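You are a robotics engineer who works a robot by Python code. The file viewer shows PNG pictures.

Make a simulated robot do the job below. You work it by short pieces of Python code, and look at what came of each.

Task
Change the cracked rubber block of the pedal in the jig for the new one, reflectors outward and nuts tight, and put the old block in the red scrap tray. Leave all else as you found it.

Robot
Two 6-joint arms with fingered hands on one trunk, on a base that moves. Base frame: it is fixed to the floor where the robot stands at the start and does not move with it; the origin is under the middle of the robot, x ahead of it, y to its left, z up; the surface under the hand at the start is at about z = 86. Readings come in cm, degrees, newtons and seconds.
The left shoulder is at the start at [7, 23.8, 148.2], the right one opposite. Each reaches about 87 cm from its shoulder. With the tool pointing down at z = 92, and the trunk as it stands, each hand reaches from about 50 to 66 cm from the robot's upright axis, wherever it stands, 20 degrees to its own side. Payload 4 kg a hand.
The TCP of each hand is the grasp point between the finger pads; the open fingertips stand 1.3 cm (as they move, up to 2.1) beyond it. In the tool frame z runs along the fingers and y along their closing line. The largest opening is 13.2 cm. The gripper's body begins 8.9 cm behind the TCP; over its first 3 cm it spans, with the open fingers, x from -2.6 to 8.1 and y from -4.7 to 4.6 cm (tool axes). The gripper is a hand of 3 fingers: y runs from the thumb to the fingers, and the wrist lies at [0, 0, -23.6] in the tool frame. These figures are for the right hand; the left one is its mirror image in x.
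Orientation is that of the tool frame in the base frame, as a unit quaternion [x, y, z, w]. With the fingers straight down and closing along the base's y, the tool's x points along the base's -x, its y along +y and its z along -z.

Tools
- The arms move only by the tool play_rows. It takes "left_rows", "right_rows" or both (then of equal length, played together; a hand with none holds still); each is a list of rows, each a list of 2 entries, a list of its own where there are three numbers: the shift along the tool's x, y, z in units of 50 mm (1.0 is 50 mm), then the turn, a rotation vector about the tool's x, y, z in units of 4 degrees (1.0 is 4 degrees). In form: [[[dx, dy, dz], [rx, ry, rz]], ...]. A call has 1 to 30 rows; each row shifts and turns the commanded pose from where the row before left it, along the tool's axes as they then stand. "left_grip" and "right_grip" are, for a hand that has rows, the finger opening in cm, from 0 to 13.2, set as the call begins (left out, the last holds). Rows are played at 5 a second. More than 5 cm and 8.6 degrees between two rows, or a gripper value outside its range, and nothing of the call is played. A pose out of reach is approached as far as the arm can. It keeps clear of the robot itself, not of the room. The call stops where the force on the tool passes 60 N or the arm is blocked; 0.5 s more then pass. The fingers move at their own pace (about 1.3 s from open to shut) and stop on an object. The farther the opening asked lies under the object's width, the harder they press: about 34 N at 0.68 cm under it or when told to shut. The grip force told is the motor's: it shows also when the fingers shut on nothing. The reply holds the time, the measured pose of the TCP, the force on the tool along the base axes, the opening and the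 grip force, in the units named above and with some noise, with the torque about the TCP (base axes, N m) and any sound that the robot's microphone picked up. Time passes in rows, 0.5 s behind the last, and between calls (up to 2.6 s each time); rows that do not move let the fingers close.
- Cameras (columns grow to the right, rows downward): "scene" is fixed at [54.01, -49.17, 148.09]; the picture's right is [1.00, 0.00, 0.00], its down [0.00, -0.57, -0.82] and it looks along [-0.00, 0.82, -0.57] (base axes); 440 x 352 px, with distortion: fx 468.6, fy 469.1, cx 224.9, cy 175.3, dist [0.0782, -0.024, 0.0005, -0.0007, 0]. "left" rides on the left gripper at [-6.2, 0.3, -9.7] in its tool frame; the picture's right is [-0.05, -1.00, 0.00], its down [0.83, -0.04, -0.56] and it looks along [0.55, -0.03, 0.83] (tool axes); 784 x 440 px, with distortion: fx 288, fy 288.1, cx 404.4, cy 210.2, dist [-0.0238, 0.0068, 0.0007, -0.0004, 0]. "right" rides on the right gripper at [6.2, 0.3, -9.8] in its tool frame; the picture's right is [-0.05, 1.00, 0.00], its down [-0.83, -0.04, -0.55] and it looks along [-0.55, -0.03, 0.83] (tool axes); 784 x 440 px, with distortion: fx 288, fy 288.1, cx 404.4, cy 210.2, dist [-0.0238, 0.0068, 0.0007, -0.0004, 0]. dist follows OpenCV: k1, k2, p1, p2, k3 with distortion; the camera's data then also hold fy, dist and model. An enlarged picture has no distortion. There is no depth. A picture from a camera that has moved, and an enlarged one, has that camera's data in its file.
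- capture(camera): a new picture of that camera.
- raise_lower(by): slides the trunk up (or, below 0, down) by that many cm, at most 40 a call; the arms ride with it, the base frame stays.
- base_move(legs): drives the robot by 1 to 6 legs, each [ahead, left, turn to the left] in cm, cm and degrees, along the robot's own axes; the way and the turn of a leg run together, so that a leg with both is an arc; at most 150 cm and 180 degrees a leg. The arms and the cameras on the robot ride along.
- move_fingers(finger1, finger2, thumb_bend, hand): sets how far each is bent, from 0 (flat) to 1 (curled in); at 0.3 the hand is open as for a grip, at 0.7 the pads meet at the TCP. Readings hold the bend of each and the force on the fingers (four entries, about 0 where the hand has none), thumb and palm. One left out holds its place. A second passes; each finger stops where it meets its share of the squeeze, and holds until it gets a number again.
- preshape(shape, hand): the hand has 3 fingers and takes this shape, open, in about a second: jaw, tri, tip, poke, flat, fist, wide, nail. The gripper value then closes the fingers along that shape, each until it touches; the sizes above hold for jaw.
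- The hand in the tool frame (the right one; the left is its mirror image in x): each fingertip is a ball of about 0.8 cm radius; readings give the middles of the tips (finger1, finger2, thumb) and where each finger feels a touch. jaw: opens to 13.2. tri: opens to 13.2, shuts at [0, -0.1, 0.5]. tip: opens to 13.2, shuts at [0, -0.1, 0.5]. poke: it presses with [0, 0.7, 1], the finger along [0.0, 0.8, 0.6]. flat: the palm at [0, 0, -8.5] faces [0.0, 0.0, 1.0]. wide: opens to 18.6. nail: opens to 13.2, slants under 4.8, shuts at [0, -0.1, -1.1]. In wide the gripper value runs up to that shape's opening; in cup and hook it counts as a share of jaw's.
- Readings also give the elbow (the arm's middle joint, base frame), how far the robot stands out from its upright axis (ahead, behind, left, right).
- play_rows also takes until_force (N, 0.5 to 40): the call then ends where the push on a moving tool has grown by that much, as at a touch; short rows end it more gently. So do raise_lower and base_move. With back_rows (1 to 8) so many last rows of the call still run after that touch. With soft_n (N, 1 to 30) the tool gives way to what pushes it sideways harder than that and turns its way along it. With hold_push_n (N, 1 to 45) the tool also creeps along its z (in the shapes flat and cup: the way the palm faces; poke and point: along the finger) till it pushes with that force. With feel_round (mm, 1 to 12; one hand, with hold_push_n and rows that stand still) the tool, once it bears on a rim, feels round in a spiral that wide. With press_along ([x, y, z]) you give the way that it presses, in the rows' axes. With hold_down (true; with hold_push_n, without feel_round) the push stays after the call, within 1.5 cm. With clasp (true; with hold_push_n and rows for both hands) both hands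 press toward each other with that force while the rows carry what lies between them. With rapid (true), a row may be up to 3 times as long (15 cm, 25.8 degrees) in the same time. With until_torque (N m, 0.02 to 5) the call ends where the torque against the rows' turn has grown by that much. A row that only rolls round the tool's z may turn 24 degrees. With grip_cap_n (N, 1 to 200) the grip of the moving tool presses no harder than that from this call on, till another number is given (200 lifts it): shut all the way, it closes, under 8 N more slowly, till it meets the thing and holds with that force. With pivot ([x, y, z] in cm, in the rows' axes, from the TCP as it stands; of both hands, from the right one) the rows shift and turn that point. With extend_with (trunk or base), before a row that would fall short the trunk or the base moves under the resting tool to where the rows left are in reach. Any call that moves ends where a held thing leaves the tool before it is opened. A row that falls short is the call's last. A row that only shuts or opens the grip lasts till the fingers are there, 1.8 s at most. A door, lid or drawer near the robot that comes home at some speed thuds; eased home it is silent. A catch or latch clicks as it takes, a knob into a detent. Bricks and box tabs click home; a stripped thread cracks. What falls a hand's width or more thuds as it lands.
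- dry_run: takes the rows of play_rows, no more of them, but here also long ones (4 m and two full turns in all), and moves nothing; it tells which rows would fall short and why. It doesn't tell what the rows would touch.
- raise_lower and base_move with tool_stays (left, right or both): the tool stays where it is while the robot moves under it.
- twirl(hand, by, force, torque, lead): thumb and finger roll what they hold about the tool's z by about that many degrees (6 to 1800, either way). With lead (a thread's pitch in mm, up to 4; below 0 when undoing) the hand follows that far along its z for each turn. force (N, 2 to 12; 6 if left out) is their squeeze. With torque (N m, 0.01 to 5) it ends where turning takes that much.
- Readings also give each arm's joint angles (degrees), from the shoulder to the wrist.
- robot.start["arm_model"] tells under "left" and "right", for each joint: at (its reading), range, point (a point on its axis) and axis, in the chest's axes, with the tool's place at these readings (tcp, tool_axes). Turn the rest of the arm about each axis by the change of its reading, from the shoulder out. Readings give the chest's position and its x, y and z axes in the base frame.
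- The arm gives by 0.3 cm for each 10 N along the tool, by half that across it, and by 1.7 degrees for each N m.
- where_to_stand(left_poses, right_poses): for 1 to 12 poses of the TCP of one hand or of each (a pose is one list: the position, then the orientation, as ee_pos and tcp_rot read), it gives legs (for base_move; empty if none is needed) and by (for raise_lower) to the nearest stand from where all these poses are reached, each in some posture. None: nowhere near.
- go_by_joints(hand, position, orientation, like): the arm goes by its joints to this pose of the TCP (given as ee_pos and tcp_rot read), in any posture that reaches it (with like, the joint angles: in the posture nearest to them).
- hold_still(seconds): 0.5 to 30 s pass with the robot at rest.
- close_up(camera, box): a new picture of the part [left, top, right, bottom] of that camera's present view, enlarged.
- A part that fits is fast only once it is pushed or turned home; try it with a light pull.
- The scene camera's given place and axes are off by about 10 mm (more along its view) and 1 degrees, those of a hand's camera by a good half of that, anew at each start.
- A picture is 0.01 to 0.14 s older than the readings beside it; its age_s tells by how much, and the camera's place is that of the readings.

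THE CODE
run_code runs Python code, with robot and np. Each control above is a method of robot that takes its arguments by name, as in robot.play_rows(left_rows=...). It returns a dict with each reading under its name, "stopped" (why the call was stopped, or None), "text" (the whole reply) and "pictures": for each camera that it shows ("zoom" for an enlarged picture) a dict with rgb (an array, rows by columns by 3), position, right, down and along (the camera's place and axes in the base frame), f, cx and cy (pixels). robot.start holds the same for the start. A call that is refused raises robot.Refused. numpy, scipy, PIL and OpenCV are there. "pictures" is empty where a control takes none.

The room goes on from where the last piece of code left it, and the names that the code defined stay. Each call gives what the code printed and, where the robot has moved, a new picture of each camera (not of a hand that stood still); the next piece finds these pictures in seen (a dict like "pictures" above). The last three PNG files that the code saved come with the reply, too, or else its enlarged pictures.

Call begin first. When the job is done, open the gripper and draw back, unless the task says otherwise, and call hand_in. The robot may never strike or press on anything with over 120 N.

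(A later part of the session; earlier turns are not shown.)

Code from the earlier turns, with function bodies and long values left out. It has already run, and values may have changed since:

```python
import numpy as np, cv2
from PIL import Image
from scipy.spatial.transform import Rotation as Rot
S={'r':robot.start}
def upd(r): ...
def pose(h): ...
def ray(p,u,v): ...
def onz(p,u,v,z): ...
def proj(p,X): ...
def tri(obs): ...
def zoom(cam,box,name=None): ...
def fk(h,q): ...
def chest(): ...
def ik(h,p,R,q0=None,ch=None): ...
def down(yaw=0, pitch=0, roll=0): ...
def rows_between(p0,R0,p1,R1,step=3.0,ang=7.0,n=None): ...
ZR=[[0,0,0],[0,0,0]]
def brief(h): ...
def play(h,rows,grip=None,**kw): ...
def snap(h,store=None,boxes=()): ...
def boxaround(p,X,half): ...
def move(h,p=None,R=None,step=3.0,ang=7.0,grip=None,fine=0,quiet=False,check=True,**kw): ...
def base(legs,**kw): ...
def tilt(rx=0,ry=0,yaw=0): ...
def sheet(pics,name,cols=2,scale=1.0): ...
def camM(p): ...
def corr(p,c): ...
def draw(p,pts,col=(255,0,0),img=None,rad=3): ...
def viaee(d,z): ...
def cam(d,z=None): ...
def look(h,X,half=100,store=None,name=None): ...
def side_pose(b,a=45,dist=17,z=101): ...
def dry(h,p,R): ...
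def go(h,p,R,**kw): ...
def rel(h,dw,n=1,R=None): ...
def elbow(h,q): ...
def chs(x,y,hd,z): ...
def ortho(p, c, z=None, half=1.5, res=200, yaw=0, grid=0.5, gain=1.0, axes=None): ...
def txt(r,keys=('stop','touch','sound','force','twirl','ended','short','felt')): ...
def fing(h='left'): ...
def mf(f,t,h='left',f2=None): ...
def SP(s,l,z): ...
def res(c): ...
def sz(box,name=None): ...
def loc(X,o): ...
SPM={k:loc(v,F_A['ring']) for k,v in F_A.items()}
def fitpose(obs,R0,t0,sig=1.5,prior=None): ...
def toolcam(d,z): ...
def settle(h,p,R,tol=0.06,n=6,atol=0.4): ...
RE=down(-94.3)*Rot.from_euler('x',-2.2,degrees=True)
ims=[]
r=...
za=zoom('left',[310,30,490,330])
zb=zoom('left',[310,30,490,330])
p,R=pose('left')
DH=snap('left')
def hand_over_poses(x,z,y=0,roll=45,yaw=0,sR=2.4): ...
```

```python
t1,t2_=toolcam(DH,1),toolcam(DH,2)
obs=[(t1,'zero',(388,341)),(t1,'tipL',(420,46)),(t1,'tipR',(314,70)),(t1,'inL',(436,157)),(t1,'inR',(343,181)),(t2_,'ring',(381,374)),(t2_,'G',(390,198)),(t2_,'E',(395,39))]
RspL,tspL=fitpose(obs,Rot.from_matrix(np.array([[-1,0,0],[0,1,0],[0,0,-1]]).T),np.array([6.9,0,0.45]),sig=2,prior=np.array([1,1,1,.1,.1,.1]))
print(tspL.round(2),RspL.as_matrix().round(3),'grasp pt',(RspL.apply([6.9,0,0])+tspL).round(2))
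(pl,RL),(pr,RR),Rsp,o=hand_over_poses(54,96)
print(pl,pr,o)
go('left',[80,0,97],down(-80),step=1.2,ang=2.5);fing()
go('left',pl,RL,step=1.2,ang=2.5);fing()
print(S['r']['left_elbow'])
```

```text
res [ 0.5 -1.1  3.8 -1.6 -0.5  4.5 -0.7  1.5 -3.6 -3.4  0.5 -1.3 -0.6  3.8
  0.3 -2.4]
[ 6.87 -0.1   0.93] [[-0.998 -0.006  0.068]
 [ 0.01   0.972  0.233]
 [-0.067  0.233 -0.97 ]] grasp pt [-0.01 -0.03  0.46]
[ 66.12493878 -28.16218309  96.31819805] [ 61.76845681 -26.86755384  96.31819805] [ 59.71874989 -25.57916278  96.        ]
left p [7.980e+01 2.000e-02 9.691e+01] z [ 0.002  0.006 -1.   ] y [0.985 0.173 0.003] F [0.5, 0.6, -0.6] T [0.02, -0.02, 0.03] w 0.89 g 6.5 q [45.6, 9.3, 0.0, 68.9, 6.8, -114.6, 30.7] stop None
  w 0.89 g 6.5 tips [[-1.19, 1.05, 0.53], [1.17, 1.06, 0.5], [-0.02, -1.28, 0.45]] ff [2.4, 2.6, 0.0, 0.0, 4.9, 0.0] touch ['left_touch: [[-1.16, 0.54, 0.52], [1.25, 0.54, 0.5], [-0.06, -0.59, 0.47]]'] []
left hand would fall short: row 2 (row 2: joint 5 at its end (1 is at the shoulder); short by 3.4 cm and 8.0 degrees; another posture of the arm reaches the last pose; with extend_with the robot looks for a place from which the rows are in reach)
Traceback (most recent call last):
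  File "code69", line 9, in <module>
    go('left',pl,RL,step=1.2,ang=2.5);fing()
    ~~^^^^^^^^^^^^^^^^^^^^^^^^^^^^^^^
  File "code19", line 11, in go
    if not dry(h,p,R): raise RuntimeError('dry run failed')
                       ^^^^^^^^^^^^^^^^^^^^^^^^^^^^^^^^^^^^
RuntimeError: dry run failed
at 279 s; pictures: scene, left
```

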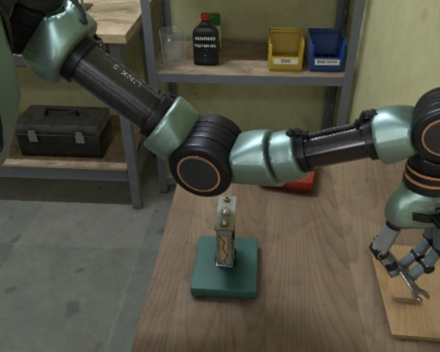

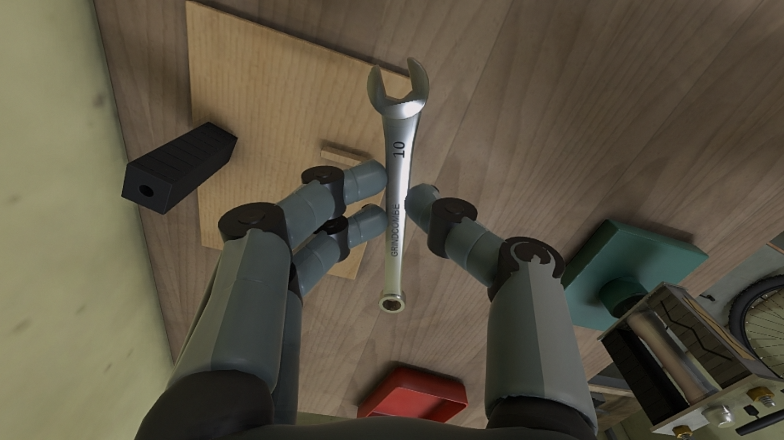

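```python
def pathq(h,wps,n=6):
    p0,R0=pose(h);q=S['r'][h+'_joint angles'];Qs=[];worst=0
    for p1,R1 in wps:
        rv=(R0.inv()*R1).as_rotvec()
        for i in range(1,n+1):
            q,e=ik(h,p0+(np.array(p1)-p0)*i/n,R0*Rot.from_rotvec(rv*i/n),q0=q);worst=max(worst,e);Qs.append(q)
        p0,R0=np.array(p1,float),R1
    Qs=np.array(Qs);print('worst',round(worst,2),'min',Qs.min(0).round(0),'max',Qs.max(0).round(0));return worst
H=Rot.from_euler('z',-24.6,degrees=True)
w1=([81,-7,95],H*tilt(-8,-10,-35));w2=([76,-19,95],H*tilt(-28,-8,-10))
if pathq('left',[w1,w2,(pl,RL)])<0.05:
    for p,R in (w1,w2,(pl,RL)):
        go('left',p,R,step=1.2,ang=2.5)
    fing();print(S['r']['left_elbow'])
```

```text
worst 0.0 min [  40.   -8.    0.   61.    8. -112.   35.] max [ 46.   9.   0.  67.  39. -96. 103.]
left p [81.16 -6.97 95.16] z [ 0.094 -0.205 -0.974] y [ 0.863  0.505 -0.023] F [0.1, 1.3, -0.2] T [0.01, 0.0, 0.02] w 0.89 g 5.6 q [43.7, 6.4, 0.0, 68.1, 13.9, -102.0, 55.1] stop None
left p [ 75.89 -18.98  94.84] z [-0.073 -0.478 -0.875] y [ 0.549  0.713 -0.436] F [0.0, 0.7, -1.0] T [-0.04, 0.03, -0.02] w 0.88 g 6.1 q [44.2, -0.4, 0.0, 62.7, 27.5, -97.1, 86.2] stop None
left p [ 66.22 -28.11  96.24] z [-0.293 -0.64  -0.71 ] y [ 0.302  0.643 -0.704] F [0.0, 0.1, -0.5] T [0.0, 0.01, -0.01] w 0.88 g 6.0 q [39.8, -8.4, 0.0, 65.1, 38.7, -98.1, 102.8] stop None
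  w 0.88 g 6.0 tips [[-1.19, 1.05, 0.53], [1.17, 1.06, 0.5], [-0.02, -1.28, 0.45]] ff [2.5, 2.5, 0.0, 0.0, 4.7, 0.1] touch ['left_touch: [[-1.24, 0.57, 0.5], [1.19, 0.5, 0.52], [0.04, -0.65, 0.55]]'] []
[45.29, 2.28, 107.93]
at 288 s; pictures: scene, left
```

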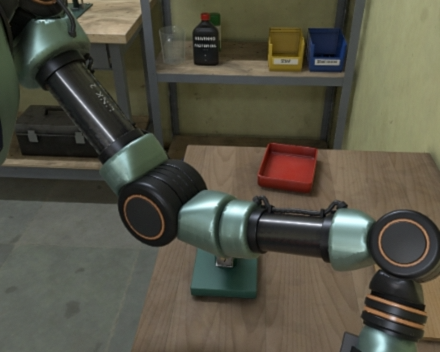

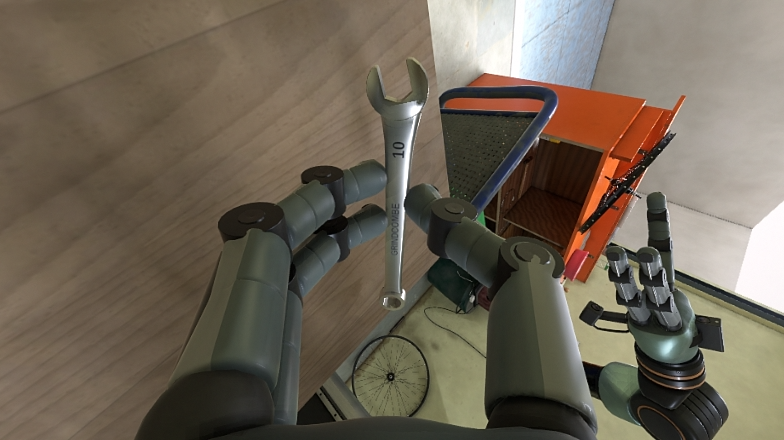

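```python
pL,RLm=pose('left')
# spanner frame from the left hand's pose (roll taken as nominal)
RspW=RLm*Rot.from_matrix(np.array([[-1,0,0],[0,1,0],[0,0,-1]]).T)*Rot.from_euler('y',-3.5,degrees=True)
oW=pL+RLm.apply([0,-0.03,0.46])-RspW.apply([6.87,0,0])
print(RLm.inv().apply(oW-pL))
RR=RspW*Rot.from_matrix(np.array([[-1,0,0],[0,0,1],[0,1,0]]).T)
pr=oW+RspW.apply([2.45,-0.45,0])
pre=pr-RR.apply([0,0,5])
w1=([58,-45,106],H*tilt(15,-25,0))
if pathq('right',[w1,(pre,RR),(pr,RR)])<0.05:
    go('right',*w1,grip=4.0)
    go('right',pre,RR,step=2,fine=1)
    print(dry('right',pr,RR))
```

```text
[ 6.85718607 -0.03        0.87940347]
worst 0.0 min [   1.   -9.    0.   79.   12. -112.  -82.] max [ 34.  16.   0. 136.  44. -82. -74.]
right p [ 58.21 -44.93 105.91] z [ 0.484  0.057 -0.874] y [0.346 0.904 0.25 ] F [0.7, 0.8, 0.1] T [0.0, 0.02, -0.05] w 4.59 g 12.3 q [33.4, 1.6, 0.0, 105.0, 17.5, -111.7, -80.5] stop None
right p [ 60.35 -30.4   99.48] z [ 0.303  0.643 -0.703] y [0.238 0.663 0.709] F [0.3, 1.1, 0.0] T [0.0, -0.03, 0.0] w 4.06 g 0.1 q [32.1, -3.8, 0.0, 84.6, 44.6, -107.6, -73.7] stop None
True
at 293 s; pictures: scene, right
```

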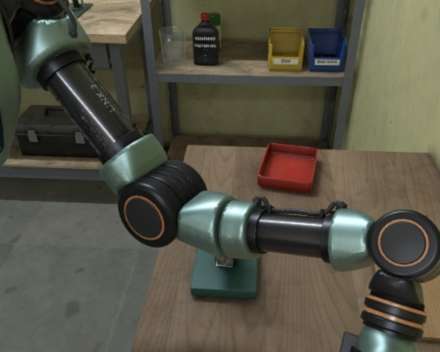

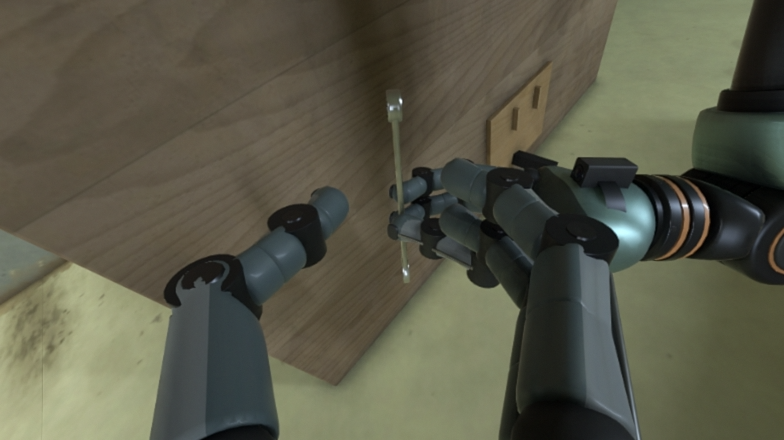

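```python
go('right',pr-RR.apply([0,0,1.5]),RR,step=1,grip=3.0)
settle('right',pr,RR,0.1);fing('right');fing('left');brief('left')
dR=snap('right');dR['z'].append(zoom('right',[300,90,500,310],'a.png'))
dL=snap('left');dL['z'].append(zoom('left',[320,215,470,335],'b.png'))
pL,RLm=pose('left');pR,RRm=pose('right')
tipsR=RRm.apply(np.array(S['r']['right_fingertips']))+pR
oW=pL+RLm.apply([0,-0.03,0.46])-RspW.apply([6.87,0,0])
print('right tips in spanner frame',RspW.inv().apply(tipsR-oW).round(2))
print(proj(cam(dL,0),tipsR).round(0))
```

```text
right p [ 61.53 -27.87  97.27] z [ 0.303  0.643 -0.703] y [0.238 0.663 0.709] F [0.2, -0.6, -0.1] T [0.03, -0.01, -0.01] w 3.11 g 0.0 q [30.8, -7.8, 0.0, 82.0, 40.0, -104.5, -76.2] stop None
right p [ 61.87 -27.01  95.96] z [ 0.306  0.64  -0.705] y [0.235 0.667 0.707] F [0.0, -0.1, 0.4] T [0.04, 0.03, -0.01] w 3.13 g 0.1 q [30.2, -8.9, 0.0, 80.4, 38.3, -102.6, -77.7] stop None
  w 3.13 g 0.1 tips [[1.25, 2.32, 0.46], [-1.18, 2.26, 0.54], [-0.06, -2.42, 0.36]] ff [0.0, 0.0, 0.0, 0.0, 0.0, 0.0] touch [] []
  w 0.89 g 6.2 tips [[-1.19, 1.05, 0.53], [1.17, 1.06, 0.5], [-0.02, -1.28, 0.45]] ff [2.6, 2.5, 0.0, 0.0, 4.8, 0.0] touch ['left_touch: [[-1.24, 0.61, 0.36], [1.25, 0.5, 0.66], [-0.04, -0.56, 0.4]]'] []
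left p [ 66.3  -27.97  96.4 ] z [-0.296 -0.642 -0.707] y [ 0.302  0.64  -0.707] F [-0.6, -0.1, 0.5] T [-0.02, 0.01, 0.01] w 0.89 g 6.2 q [39.6, -8.4, 0.0, 65.5, 38.6, -98.2, 102.8] stop None
right tips in spanner frame [[ 1.17  0.09  2.06]
 [ 3.6   0.15  2.  ]
 [ 2.49 -0.03 -2.68]]
[[377. 382.]
 [378. 267.]
 [393.  84.]]
at 298 s; pictures: scene, right, a.png, b.png
```

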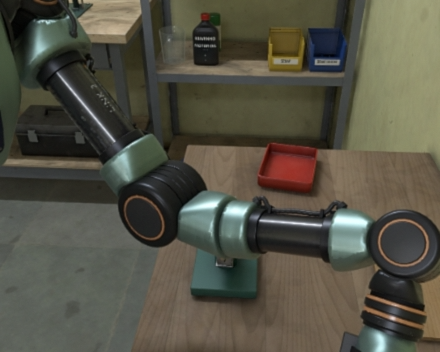

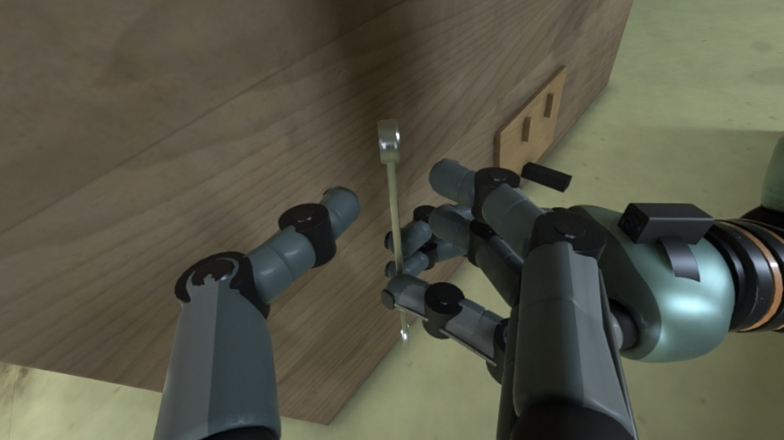

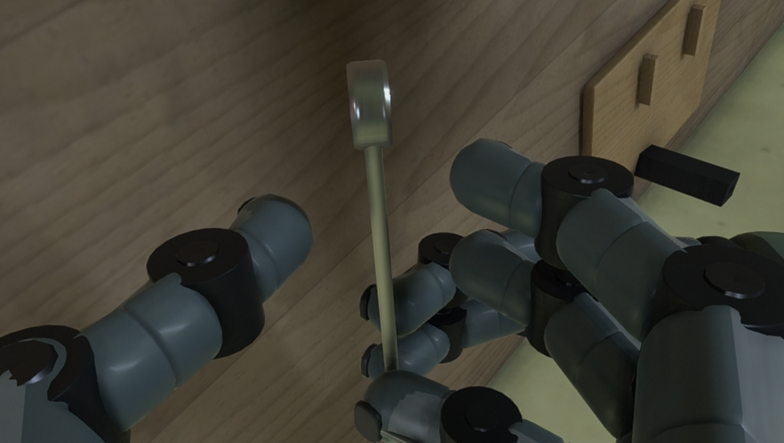

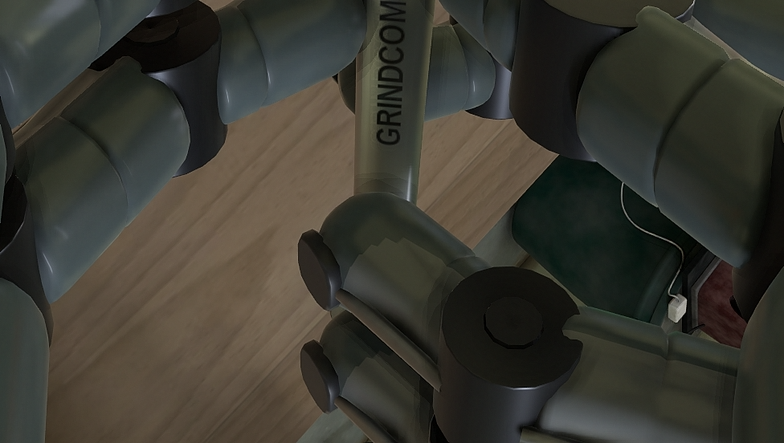

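```python
r=play('right',[ZR]*2,grip=2.4,grip_cap_n=5)
ims=[]
for b in (0.67,0.69,0.705):
    r=mf(b,b,'right');fing('left')
ims.append(zoom('right',[300,90,500,310]))
r=play('right',[ZR]*5,grip=0,grip_cap_n=6);fing('right');fing('left')
ims.append(zoom('right',[300,90,500,310]));ims.append(zoom('left',[320,215,470,335]));ims.append(zoom('left',[310,30,490,330]))
sheet(ims,'a.png')
```

```text
0.67 0.67 [0.66, 0.66, 0.68] p [61.88, -27.03, 95.97] F [0.3, -0.5, 0.6]
  w 1.56 g 0.1 tips [[1.25, 1.34, 0.6], [-1.14, 1.41, 0.6], [-0.03, -1.43, 0.51]] ff [0.1, 0.0, 0.1, 0.0, 0.0, 0.0] touch [] []
  w 0.89 g 6.2 tips [[-1.19, 1.05, 0.53], [1.17, 1.06, 0.5], [-0.02, -1.28, 0.45]] ff [2.5, 2.5, 0.0, 0.0, 4.9, 0.0] touch ['left_touch: [[-1.2, 0.59, 0.35], [1.15, 0.45, 0.6], [-0.07, -0.61, 0.4]]'] []
0.69 0.69 [0.69, 0.69, 0.69] p [61.88, -27.03, 95.97] F [-0.1, -0.3, 0.4]
  w 0.82 g 0.3 tips [[1.22, 1.0, 0.6], [-1.23, 0.98, 0.53], [0.02, -1.05, 0.35]] ff [0.0, 0.0, 0.0, 0.1, 0.1, 0.1] touch [] []
  w 0.9 g 5.5 tips [[-1.19, 1.05, 0.53], [1.17, 1.06, 0.5], [-0.02, -1.28, 0.45]] ff [2.6, 2.5, 0.0, 0.1, 4.8, 0.0] touch ['left_touch: [[-1.21, 0.63, 0.41], [1.22, 0.48, 0.61], [-0.03, -0.64, 0.48]]'] []
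0.705 0.705 [0.7, 0.7, 0.69] p [61.88, -27.03, 95.97] F [-0.7, 0.0, -0.7]
  w 0.61 g 2.8 tips [[1.19, 0.78, 0.54], [-1.21, 0.83, 0.53], [-0.03, -1.03, 0.38]] ff [1.4, 1.4, 0.0, 0.0, 2.8, 0.0] touch ['right_touch: [[1.06, 0.12, 0.39], [-1.19, 0.15, 0.52], [-0.02, -0.27, 0.43]]'] []
  w 0.9 g 5.4 tips [[-1.19, 1.05, 0.53], [1.17, 1.06, 0.5], [-0.02, -1.28, 0.45]] ff [2.6, 2.4, 0.0, 0.1, 4.9, 0.0] touch ['left_touch: [[-1.19, 0.62, 0.41], [1.07, 0.5, 0.52], [0.01, -0.55, 0.49]]'] []
  w 0.08 g 6.5 tips [[1.18, 0.68, 0.45], [-1.21, 0.83, 0.53], [-0.02, -0.83, 0.41]] ff [2.3, 2.3, 0.1, 0.0, 4.9, 0.0] touch ['right_touch: [[1.13, 0.05, 0.46], [-1.14, 0.08, 0.33], [-0.07, -0.17, 0.43]]'] []
  w 0.9 g 5.9 tips [[-1.19, 1.05, 0.53], [1.17, 1.06, 0.5], [-0.02, -1.28, 0.45]] ff [2.6, 2.4, 0.0, 0.0, 4.9, 0.1] touch ['left_touch: [[-1.22, 0.57, 0.41], [1.08, 0.51, 0.58], [-0.06, -0.54, 0.51]]'] []
at 303 s; pictures: scene, right, a.png
```

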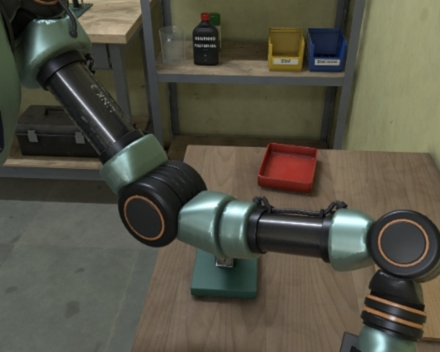

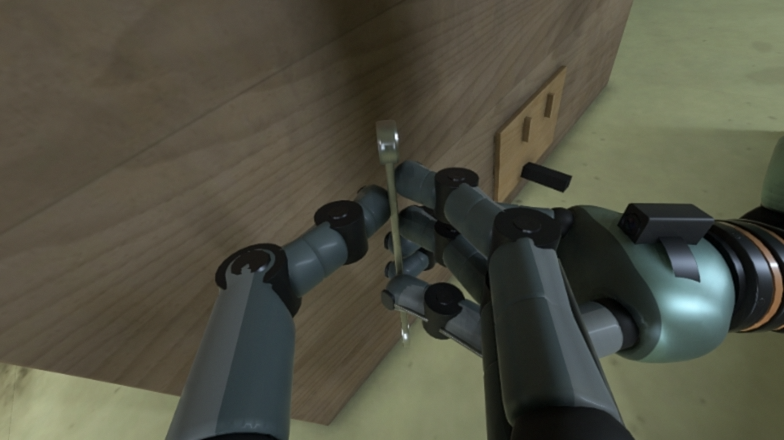

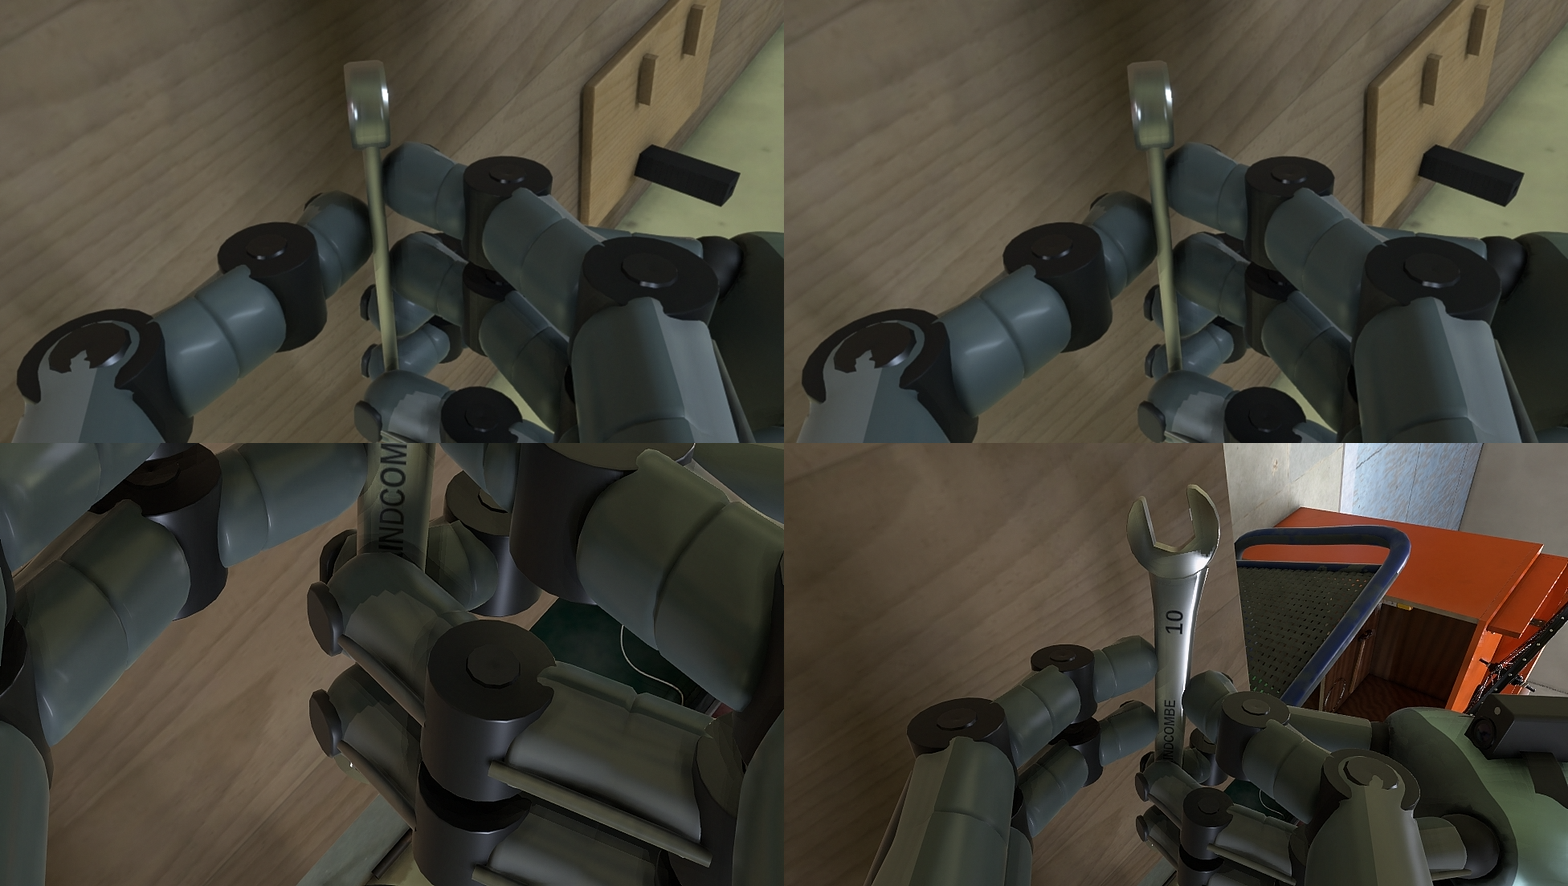

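```python
ims=[]
r=play('right',[ZR]*5,grip=0,grip_cap_n=12);fing('right');fing('left')
ims.append(zoom('right',[300,90,500,360]))
r=mf(0.64,0.64,'left');fing('right')
ims.append(zoom('right',[300,90,500,360]))
for cap in (18,25):
    r=play('right',[ZR]*6,grip=0,grip_cap_n=cap);fing('right');ims.append(zoom('right',[300,90,500,360]))
    t=r['right_fingertips']
    if abs(t[0][2]-t[2][2])>0.4: break
sheet([i['rgb'][:,200:584] for i in ims],'a.png',4)
zoom('left',[310,30,490,330],'b.png')
```

```text
w 0.0 g 11.6 tips [[1.18, 0.68, 0.45], [-1.21, 0.63, 0.58], [-0.02, -0.83, 0.41]] ff [5.4, 5.3, 0.0, 0.1, 10.9, 0.0] touch ['right_touch: [[1.06, 0.09, 0.38], [-1.23, 0.08, 0.41], [-0.03, -0.21, 0.38]]'] []
  w 0.89 g 6.2 tips [[-1.19, 1.05, 0.53], [1.17, 1.06, 0.5], [-0.02, -1.28, 0.45]] ff [2.5, 2.6, 0.0, 0.0, 4.9, 0.0] touch ['left_touch: [[-1.19, 0.69, 0.44], [1.06, 0.46, 0.59], [0.04, -0.66, 0.59]]'] []
0.64 0.64 [0.64, 0.64, 0.64] p [66.31, -27.98, 96.42] F [-0.3, -0.3, -1.2]
  w 2.26 g 0.1 tips [[-1.21, 1.75, 0.54], [1.17, 1.77, 0.54], [-0.04, -1.95, 0.41]] ff [0.0, 0.0, 0.0, 0.0, 0.0, 0.1] touch [] []
  w 0.0 g 11.7 tips [[1.18, 0.68, 0.45], [-1.21, 0.63, 0.58], [-0.02, -0.83, 0.41]] ff [5.7, 5.0, 0.0, 0.0, 11.0, 0.0] touch ['right_touch: [[1.22, 0.06, 0.44], [-1.16, 0.08, 0.38], [-0.04, -0.17, 0.32]]'] []
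  w 0.0 g 18.0 tips [[1.18, 0.68, 0.45], [-1.21, 0.63, 0.58], [-0.03, -0.74, 0.38]] ff [8.4, 7.9, 0.1, 0.1, 16.6, 0.0] touch ['right_touch: [[1.13, 0.07, 0.37], [-1.14, 0.1, 0.41], [0.06, -0.21, 0.32]]'] []
  w 0.0 g 25.0 tips [[1.18, 0.68, 0.45], [-1.21, 0.63, 0.58], [0.07, -0.82, 0.27]] ff [11.2, 10.7, 0.0, 0.0, 22.1, 0.0] touch ['right_touch: [[1.2, 0.07, 0.46], [-1.15, 0.03, 0.36], [-0.01, -0.23, 0.36]]'] []
at 308 s; pictures: scene, left, a.png, b.png
```

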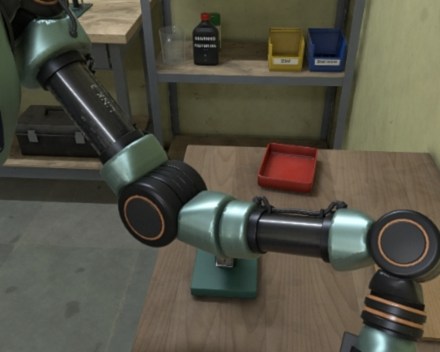

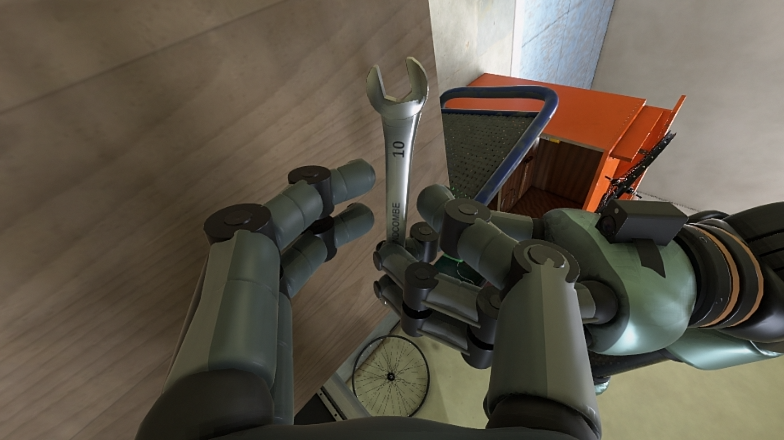

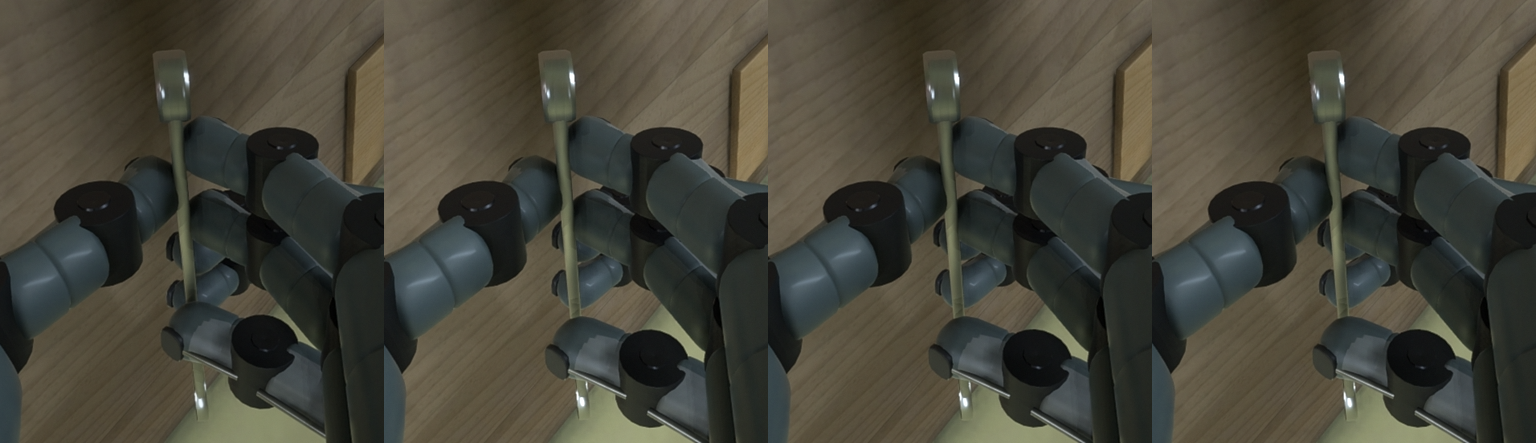

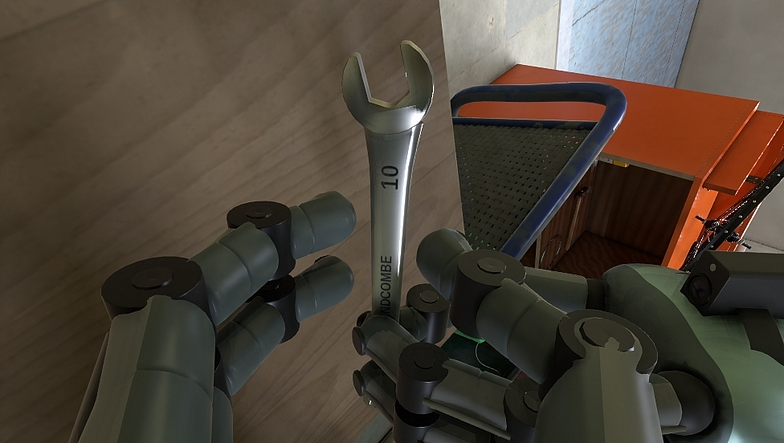

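```python
r=play('right',[ZR]*6,grip=0,grip_cap_n=200);fing('right')
dL2=snap('left');dL2['z'].append(zoom('left',[335,45,465,175],'a.png'));dR2=snap('right');dR2['z'].append(zoom('right',[300,90,500,360],'b.png'))
r=play('left',[ZR],grip=3.5)
r=play('left',[[[0,0,-0.3],[0,0,0]]]*4);brief('left')
r=upd(robot.raise_lower(by=12));print(r['chest position']);brief('right');fing('right')
MR=Rot.from_matrix(np.array([[-1,0,0],[0,0,1],[0,1,0]]).T)   # right tool axes in the spanner frame
def wrench_pose(nut,az,back=0,up=0):
    Rsp=Rot.from_euler('z',az,degrees=True)
    o=np.array(nut)-Rsp.apply(SPM['nut'])-back*Rot.from_euler('z',az+15,degrees=True).apply([1,0,0])+[0,0,up]
    return o+Rsp.apply([2.45,-0.3,0]),Rsp*MR
NC=np.array([54.12,7.47,99.1]);NG=np.array([54.62,13.61,99.1])
for nut,by in ((NC,5),(NG,11)):
  for bx,hd,z in ((-2,0,142),(2,0,142),(2,10,142),(-2,0,135)):
    ch=chs(bx,by,hd,z);o=[]
    for az in (-45,-15,15,35):
        q,e=ik('right',*wrench_pose(nut,az),q0=[10,0,0,80,90,-70,-90],ch=ch);o.append('%s %.1f'%(q[[0,1,3,4,5,6]].round(0).astype(int).tolist(),e))
    q,e=ik('left',nut+[1,3,7],tilt(-30,-10,-90),q0=[30,0,0,80,30,-100,0],ch=ch)
    print(by,bx,hd,z,o,'L',q.round(0),round(e,1))
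```

```text
w 0.1 g 33.6 tips [[1.25, 0.6, 0.53], [-1.26, 0.6, 0.51], [-0.09, -0.66, 0.3]] ff [16.1, 15.5, 0.0, 0.1, 32.2, 0.1] touch ['right_touch: [[1.21, 0.21, 0.42], [-1.25, 0.19, 0.4], [0.01, -0.18, 0.36]]'] []
left p [ 68.07 -24.11 100.77] z [-0.29  -0.644 -0.708] y [ 0.297  0.643 -0.706] F [-0.2, 0.2, 0.2] T [-0.02, -0.04, 0.02] w 3.48 g 0.0 q [41.2, -3.5, 0.0, 71.7, 44.0, -104.9, 107.2] stop None
[11.15, -2.93, 142.21]
right p [ 61.92 -27.17 107.91] z [ 0.303  0.64  -0.706] y [0.238 0.666 0.706] F [-0.3, -0.2, -0.1] T [0.02, -0.03, -0.01] w 0.04 g 34.1 q [30.2, -8.8, 0.0, 80.3, 38.4, -102.6, -77.8] stop None
  w 0.04 g 34.1 tips [[1.25, 0.6, 0.53], [-1.26, 0.6, 0.51], [-0.09, -0.66, 0.3]] ff [16.1, 15.5, 0.1, 0.1, 32.1, 0.0] touch ['right_touch: [[1.17, 0.24, 0.38], [-1.21, 0.23, 0.42], [-0.05, -0.25, 0.35]]'] []
5 -2 0 142 ['[-12, -23, 80, 88, -45, -120] 0.3', '[2, -7, 73, 87, -73, -106] 0.0', '[32, 0, 30, 83, -103, -119] 0.0', '[47, 0, 11, 69, -113, -128] 4.8'] L [  26.  -11.    0.   90.   20. -103.   11.] 0.0
5 2 0 142 ['[-18, -23, 84, 89, -49, -122] 1.3', '[-6, -8, 80, 86, -74, -106] 0.0', '[19, -1, 50, 84, -104, -111] 0.0', '[45, -1, 10, 68, -115, -130] 2.3'] L [  19.  -13.    0.  100.   18. -107.   10.] 0.0
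5 2 10 142 ['[-23, -20, 92, 97, -41, -123] 0.0', '[-12, 1, 87, 98, -66, -106] 0.0', '[9, 9, 63, 96, -99, -108] 0.0', '[46, 8, 2, 72, -115, -137] 0.5'] L [  24.  -23.    0.   88.   11. -105.    2.] 1.0
5 -2 0 135 ['[-13, -23, 93, 78, -50, -105] 3.1', '[-2, -9, 89, 82, -75, -92] 0.0', '[23, -1, 59, 87, -105, -99] 0.0', '[56, -1, 2, 70, -115, -127] 2.0'] L [  32.  -12.    0.   95.   21. -112.   15.] 0.0
11 -2 0 142 ['[-11, -23, 79, 88, -45, -120] 0.3', '[3, -7, 72, 87, -73, -106] 0.0', '[34, -1, 26, 82, -102, -120] 0.0', '[47, 0, 11, 69, -113, -128] 5.1'] L [  27.  -10.    0.   88.   20. -102.   10.] 0.0
11 2 0 142 ['[-17, -23, 83, 89, -48, -122] 1.2', '[-5, -8, 79, 86, -74, -106] 0.0', '[20, -1, 49, 84, -104, -111] 0.0', '[45, -1, 11, 68, -115, -130] 2.6'] L [  20.  -12.    0.   99.   19. -106.   10.] 0.0
11 2 10 142 ['[-22, -19, 91, 97, -40, -123] 0.0', '[-12, 1, 87, 97, -66, -106] 0.0', '[10, 9, 62, 96, -99, -108] 0.0', '[46, 8, 2, 72, -115, -137] 0.4'] L [  25.  -23.    0.   87.   11. -104.    2.] 0.8
11 -2 0 135 ['[-12, -23, 92, 78, -50, -105] 3.1', '[-1, -9, 88, 82, -75, -92] 0.0', '[24, -1, 57, 87, -104, -99] 0.0', '[56, -1, 2, 70, -115, -127] 2.2'] L [  32.  -11.    0.   93.   21. -112.   15.] 0.0
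at 315 s; pictures: scene, right, left, a.png, b.png
```

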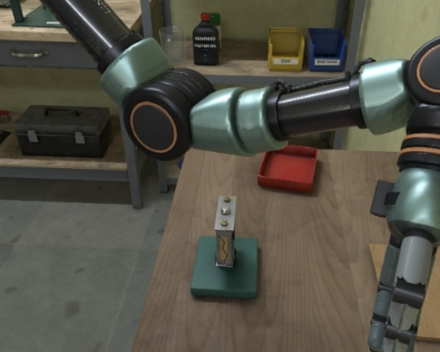

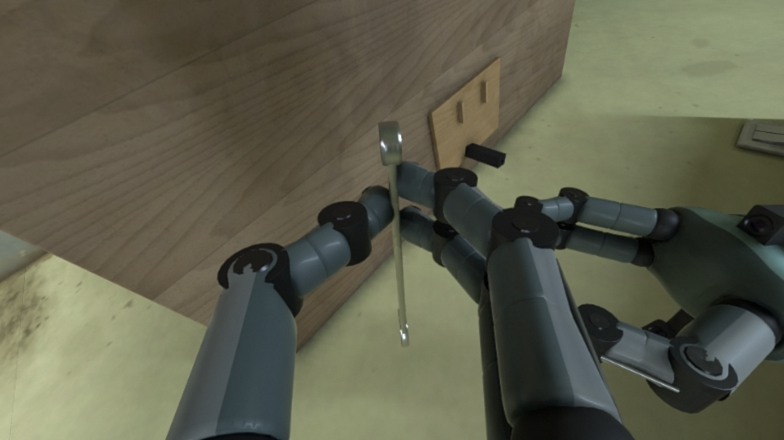

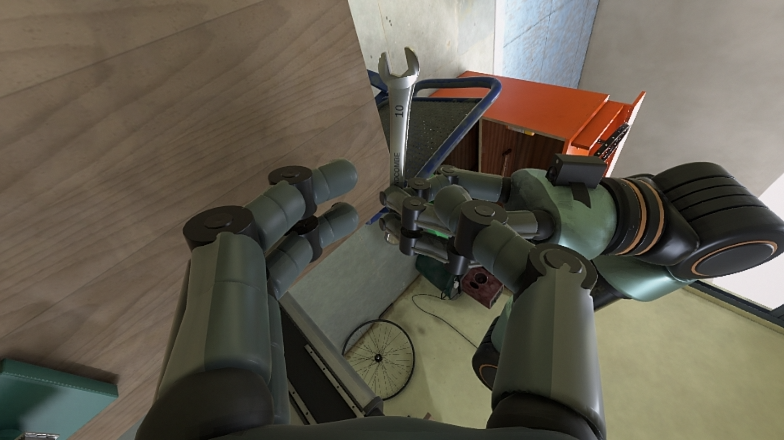

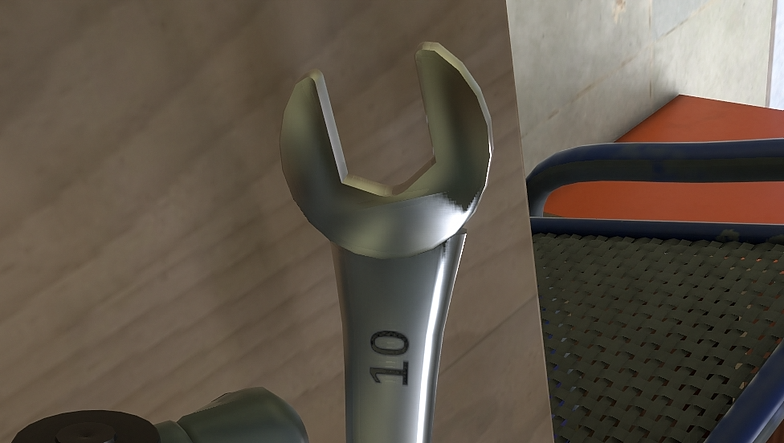

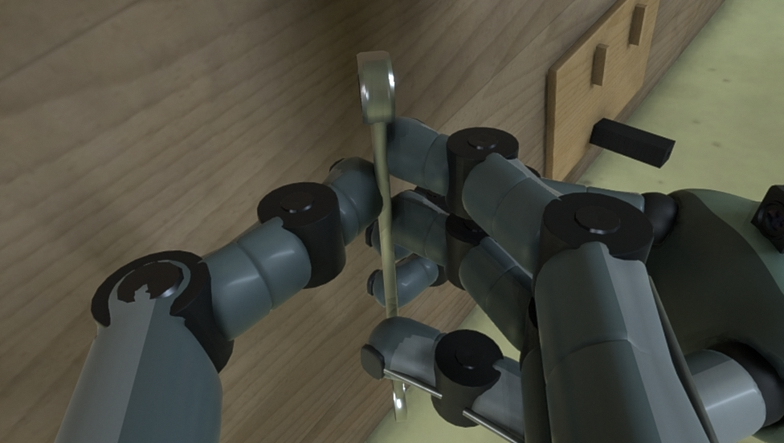

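```python
p,R=pose('left')
go('left',p+H.apply([-2,14,0]),H*tilt(-30,-10,-45),grip=13.2)
def base_to(x,y,hd,**kw):
    bx,by,h0=S['r']['robot x, y, heading']
    dv=Rot.from_euler('z',-h0,degrees=True).apply([x-bx,y-by,0]);legs=[]
    if np.hypot(dv[0],dv[1])>0.3: legs.append([float(dv[0]),float(dv[1]),0])
    if abs(hd-h0)>0.7: legs.append([0,0,float(hd-h0)])
    r=base(legs,**kw);upd(robot.hold_still(seconds=1.5));return r
base_to(2,5,0);brief('left');brief('right');fing('right')
```

```text
left p [ 72.16 -10.52 112.95] z [-0.059 -0.523 -0.85 ] y [ 0.93   0.281 -0.238] F [0.1, 0.4, 0.3] T [-0.05, 0.02, 0.0] w 13.15 g 0.1 q [34.1, 10.5, 0.0, 90.2, 42.7, -109.9, 60.0] stop None
base [2.35, 4.98, 0.2] None [2.78, 5.24, 142.18]
left p [ 61.38  24.14 112.75] z [ 0.165 -0.5   -0.85 ] y [ 0.724  0.647 -0.24 ] F [0.8, -0.2, -0.5] T [-0.03, 0.04, -0.03] w 13.15 g 0.0 q [34.1, 10.5, 0.0, 90.1, 42.7, -109.9, 60.0] stop None
right p [ 59.03   4.97 108.04] z [ 0.005  0.708 -0.706] y [-0.065  0.705  0.706] F [1.2, -0.1, -0.4] T [-0.02, 0.02, 0.02] w 0.1 g 33.8 q [30.3, -8.9, 0.0, 80.3, 38.4, -102.6, -77.7] stop None
  w 0.1 g 33.8 tips [[1.21, 0.61, 0.4], [-1.26, 0.6, 0.51], [0.02, -0.81, 0.3]] ff [16.9, 15.9, 0.1, 0.0, 33.1, 0.0] touch ['right_touch: [[1.23, 0.06, 0.31], [-1.28, 0.08, 0.4], [0.0, -0.18, 0.32]]'] []
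at 321 s; pictures: scene, right, left
```

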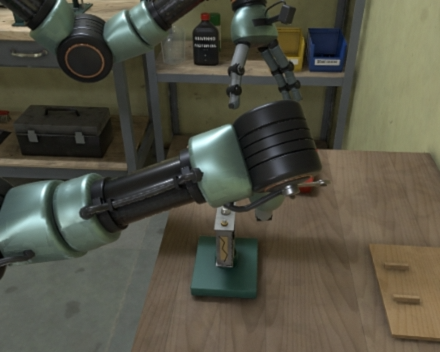

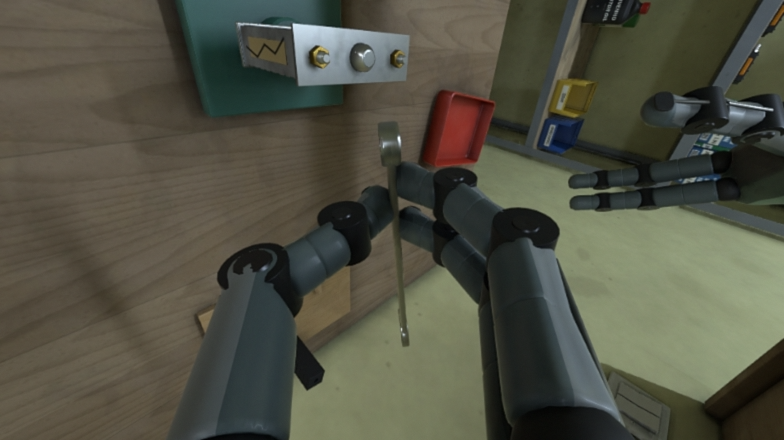

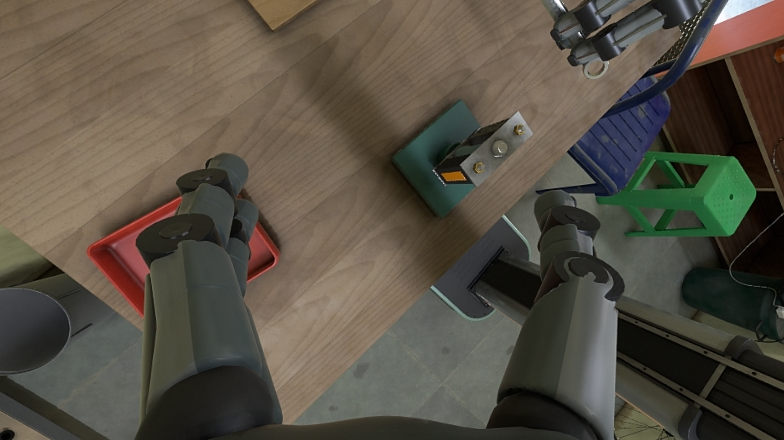

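```python
p1,R1=wrench_pose(NC,-13,back=3,up=7);p2,R2w=wrench_pose(NC,-13,back=3,up=1.5)
pw=np.array([48,3,108]);Rw=Rot.from_euler('z',-5,degrees=True)*Rot.from_euler('x',-22,degrees=True)*MR
print(p1,p2)
if pathq('right',[(pw,Rw),(p1,R1),(p2,R2w)])<0.05:
    go('right',pw,Rw,step=2,ang=5);go('right',p1,R1,step=2,ang=5);go('right',p2,R2w,step=1.5);fing('right')
LV=(NC+[2,5,7],tilt(-30,-10,-90))
print(ik('left',*LV))
go('left',*LV,step=2)
dv=snap('left');dv['z'].append(zoom('left',boxaround(cam(dv),NC+[-2,0.5,0],110),'a.png'))
```

```text
[ 41.57895362   9.1066107  106.1       ] [ 41.57895362   9.1066107  100.6       ]
worst 0.0 min [ -13.   -8.    0.   84.   43. -102. -103.] max [ 27.   2.   0. 103.  86. -77. -72.]
right p [ 48.05   3.08 108.01] z [ 0.084  0.922 -0.378] y [0.032 0.376 0.926] F [-1.3, -0.1, -0.4] T [0.02, 0.02, -0.03] w 0.1 g 34.7 q [4.2, 1.2, 0.0, 103.1, 68.4, -91.2, -71.9] stop None
right p [ 41.3    8.89 105.98] z [ 0.221  0.975 -0.002] y [0.004 0.001 1.   ] F [0.4, 0.4, -0.2] T [-0.01, 0.04, -0.02] w 0.09 g 33.8 q [-14.1, -7.9, 0.0, 101.0, 82.9, -78.4, -93.2] stop None
right p [ 41.84   9.33 100.65] z [0.229 0.973 0.003] y [-0.005 -0.002  1.   ] F [-0.2, 0.5, -0.8] T [0.0, 0.02, 0.01] w 0.09 g 33.9 q [-11.2, -6.9, 0.0, 88.5, 86.3, -76.7, -103.5] stop None
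  w 0.09 g 33.9 tips [[1.21, 0.61, 0.4], [-1.26, 0.6, 0.51], [0.02, -0.81, 0.3]] ff [16.9, 15.8, 0.1, 0.0, 33.1, 0.1] touch ['right_touch: [[1.24, 0.16, 0.44], [-1.34, 0.1, 0.38], [-0.04, -0.21, 0.37]]'] []
(array([  20.72001432,   -9.8975081 ,    0.        ,   97.77447695,
         20.97629454, -105.89687563,   10.32574209]), 1.393496068167087e-10)
left p [ 56.01  12.33 106.25] z [ 0.162 -0.497 -0.852] y [0.986 0.05  0.159] F [0.1, -0.1, 0.5] T [0.01, -0.02, 0.0] w 13.15 g 0.0 q [20.2, -10.2, 0.0, 99.0, 20.7, -106.7, 10.9] stop None
at 329 s; pictures: scene, right, left, a.png
```

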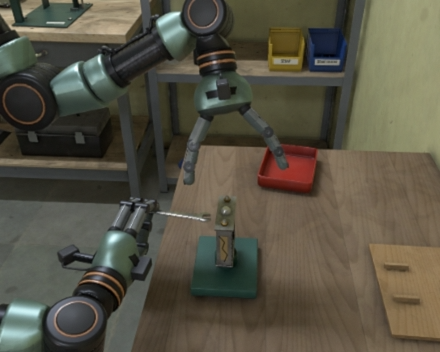

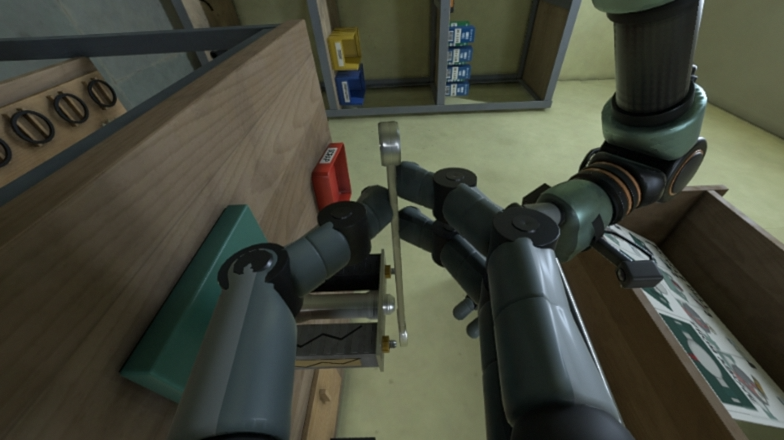

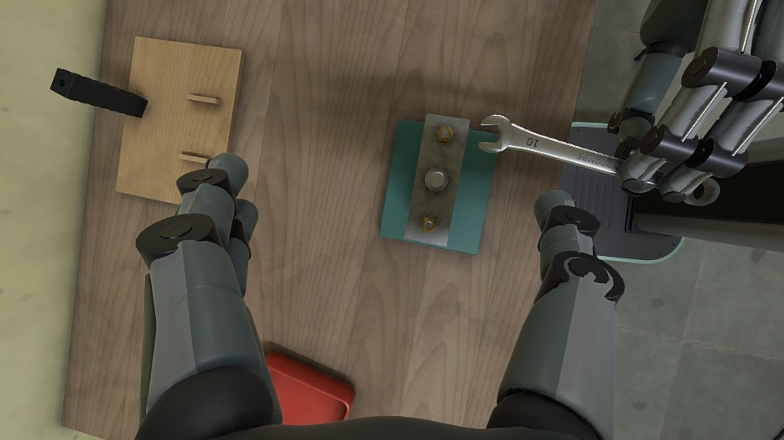

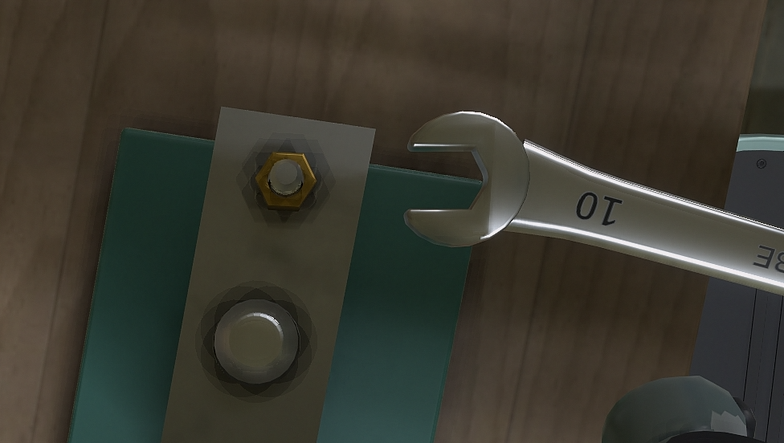

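```python
def views(nut,a='a.png',b='b.png',half=(2.6,1.6),yaw=-90,shift=(-0.9,0,0)):
    dl=snap('left');c=cam(dl);X=np.array(nut)+shift
    dl['z'].append(zoom('left',boxaround(c,X,72)))
    im=ortho(cam(dl,0),X,99.35,half=half,res=200,yaw=90,gain=1.5,grid=0)
    dr=zoom('right',[345,290,475,378])
    im2=np.ascontiguousarray(np.rot90(dr['rgb'],1))
    if a: Image.fromarray(im).save(a)
    if b: Image.fromarray(im2[200:600]).resize((886,800),Image.BICUBIC).save(b)
    return dl,dr
p,R=pose('right')
go('right',p+[0,0,-1.0],R,step=0.5)
dl,dr=views(NC,shift=(-1.6,0,0),half=(3,1.6))
sz([180,195,250,245],'c.png')
```

```text
right p [41.87  9.06 99.82] z [0.229 0.973 0.005] y [-0.005 -0.004  1.   ] F [-0.5, -0.4, -0.5] T [0.01, 0.0, 0.0] w 0.03 g 33.9 q [-10.6, -6.7, 0.0, 86.1, 86.9, -76.5, -105.3] stop None
at 330 s; pictures: scene, right, a.png, b.png, c.png
```

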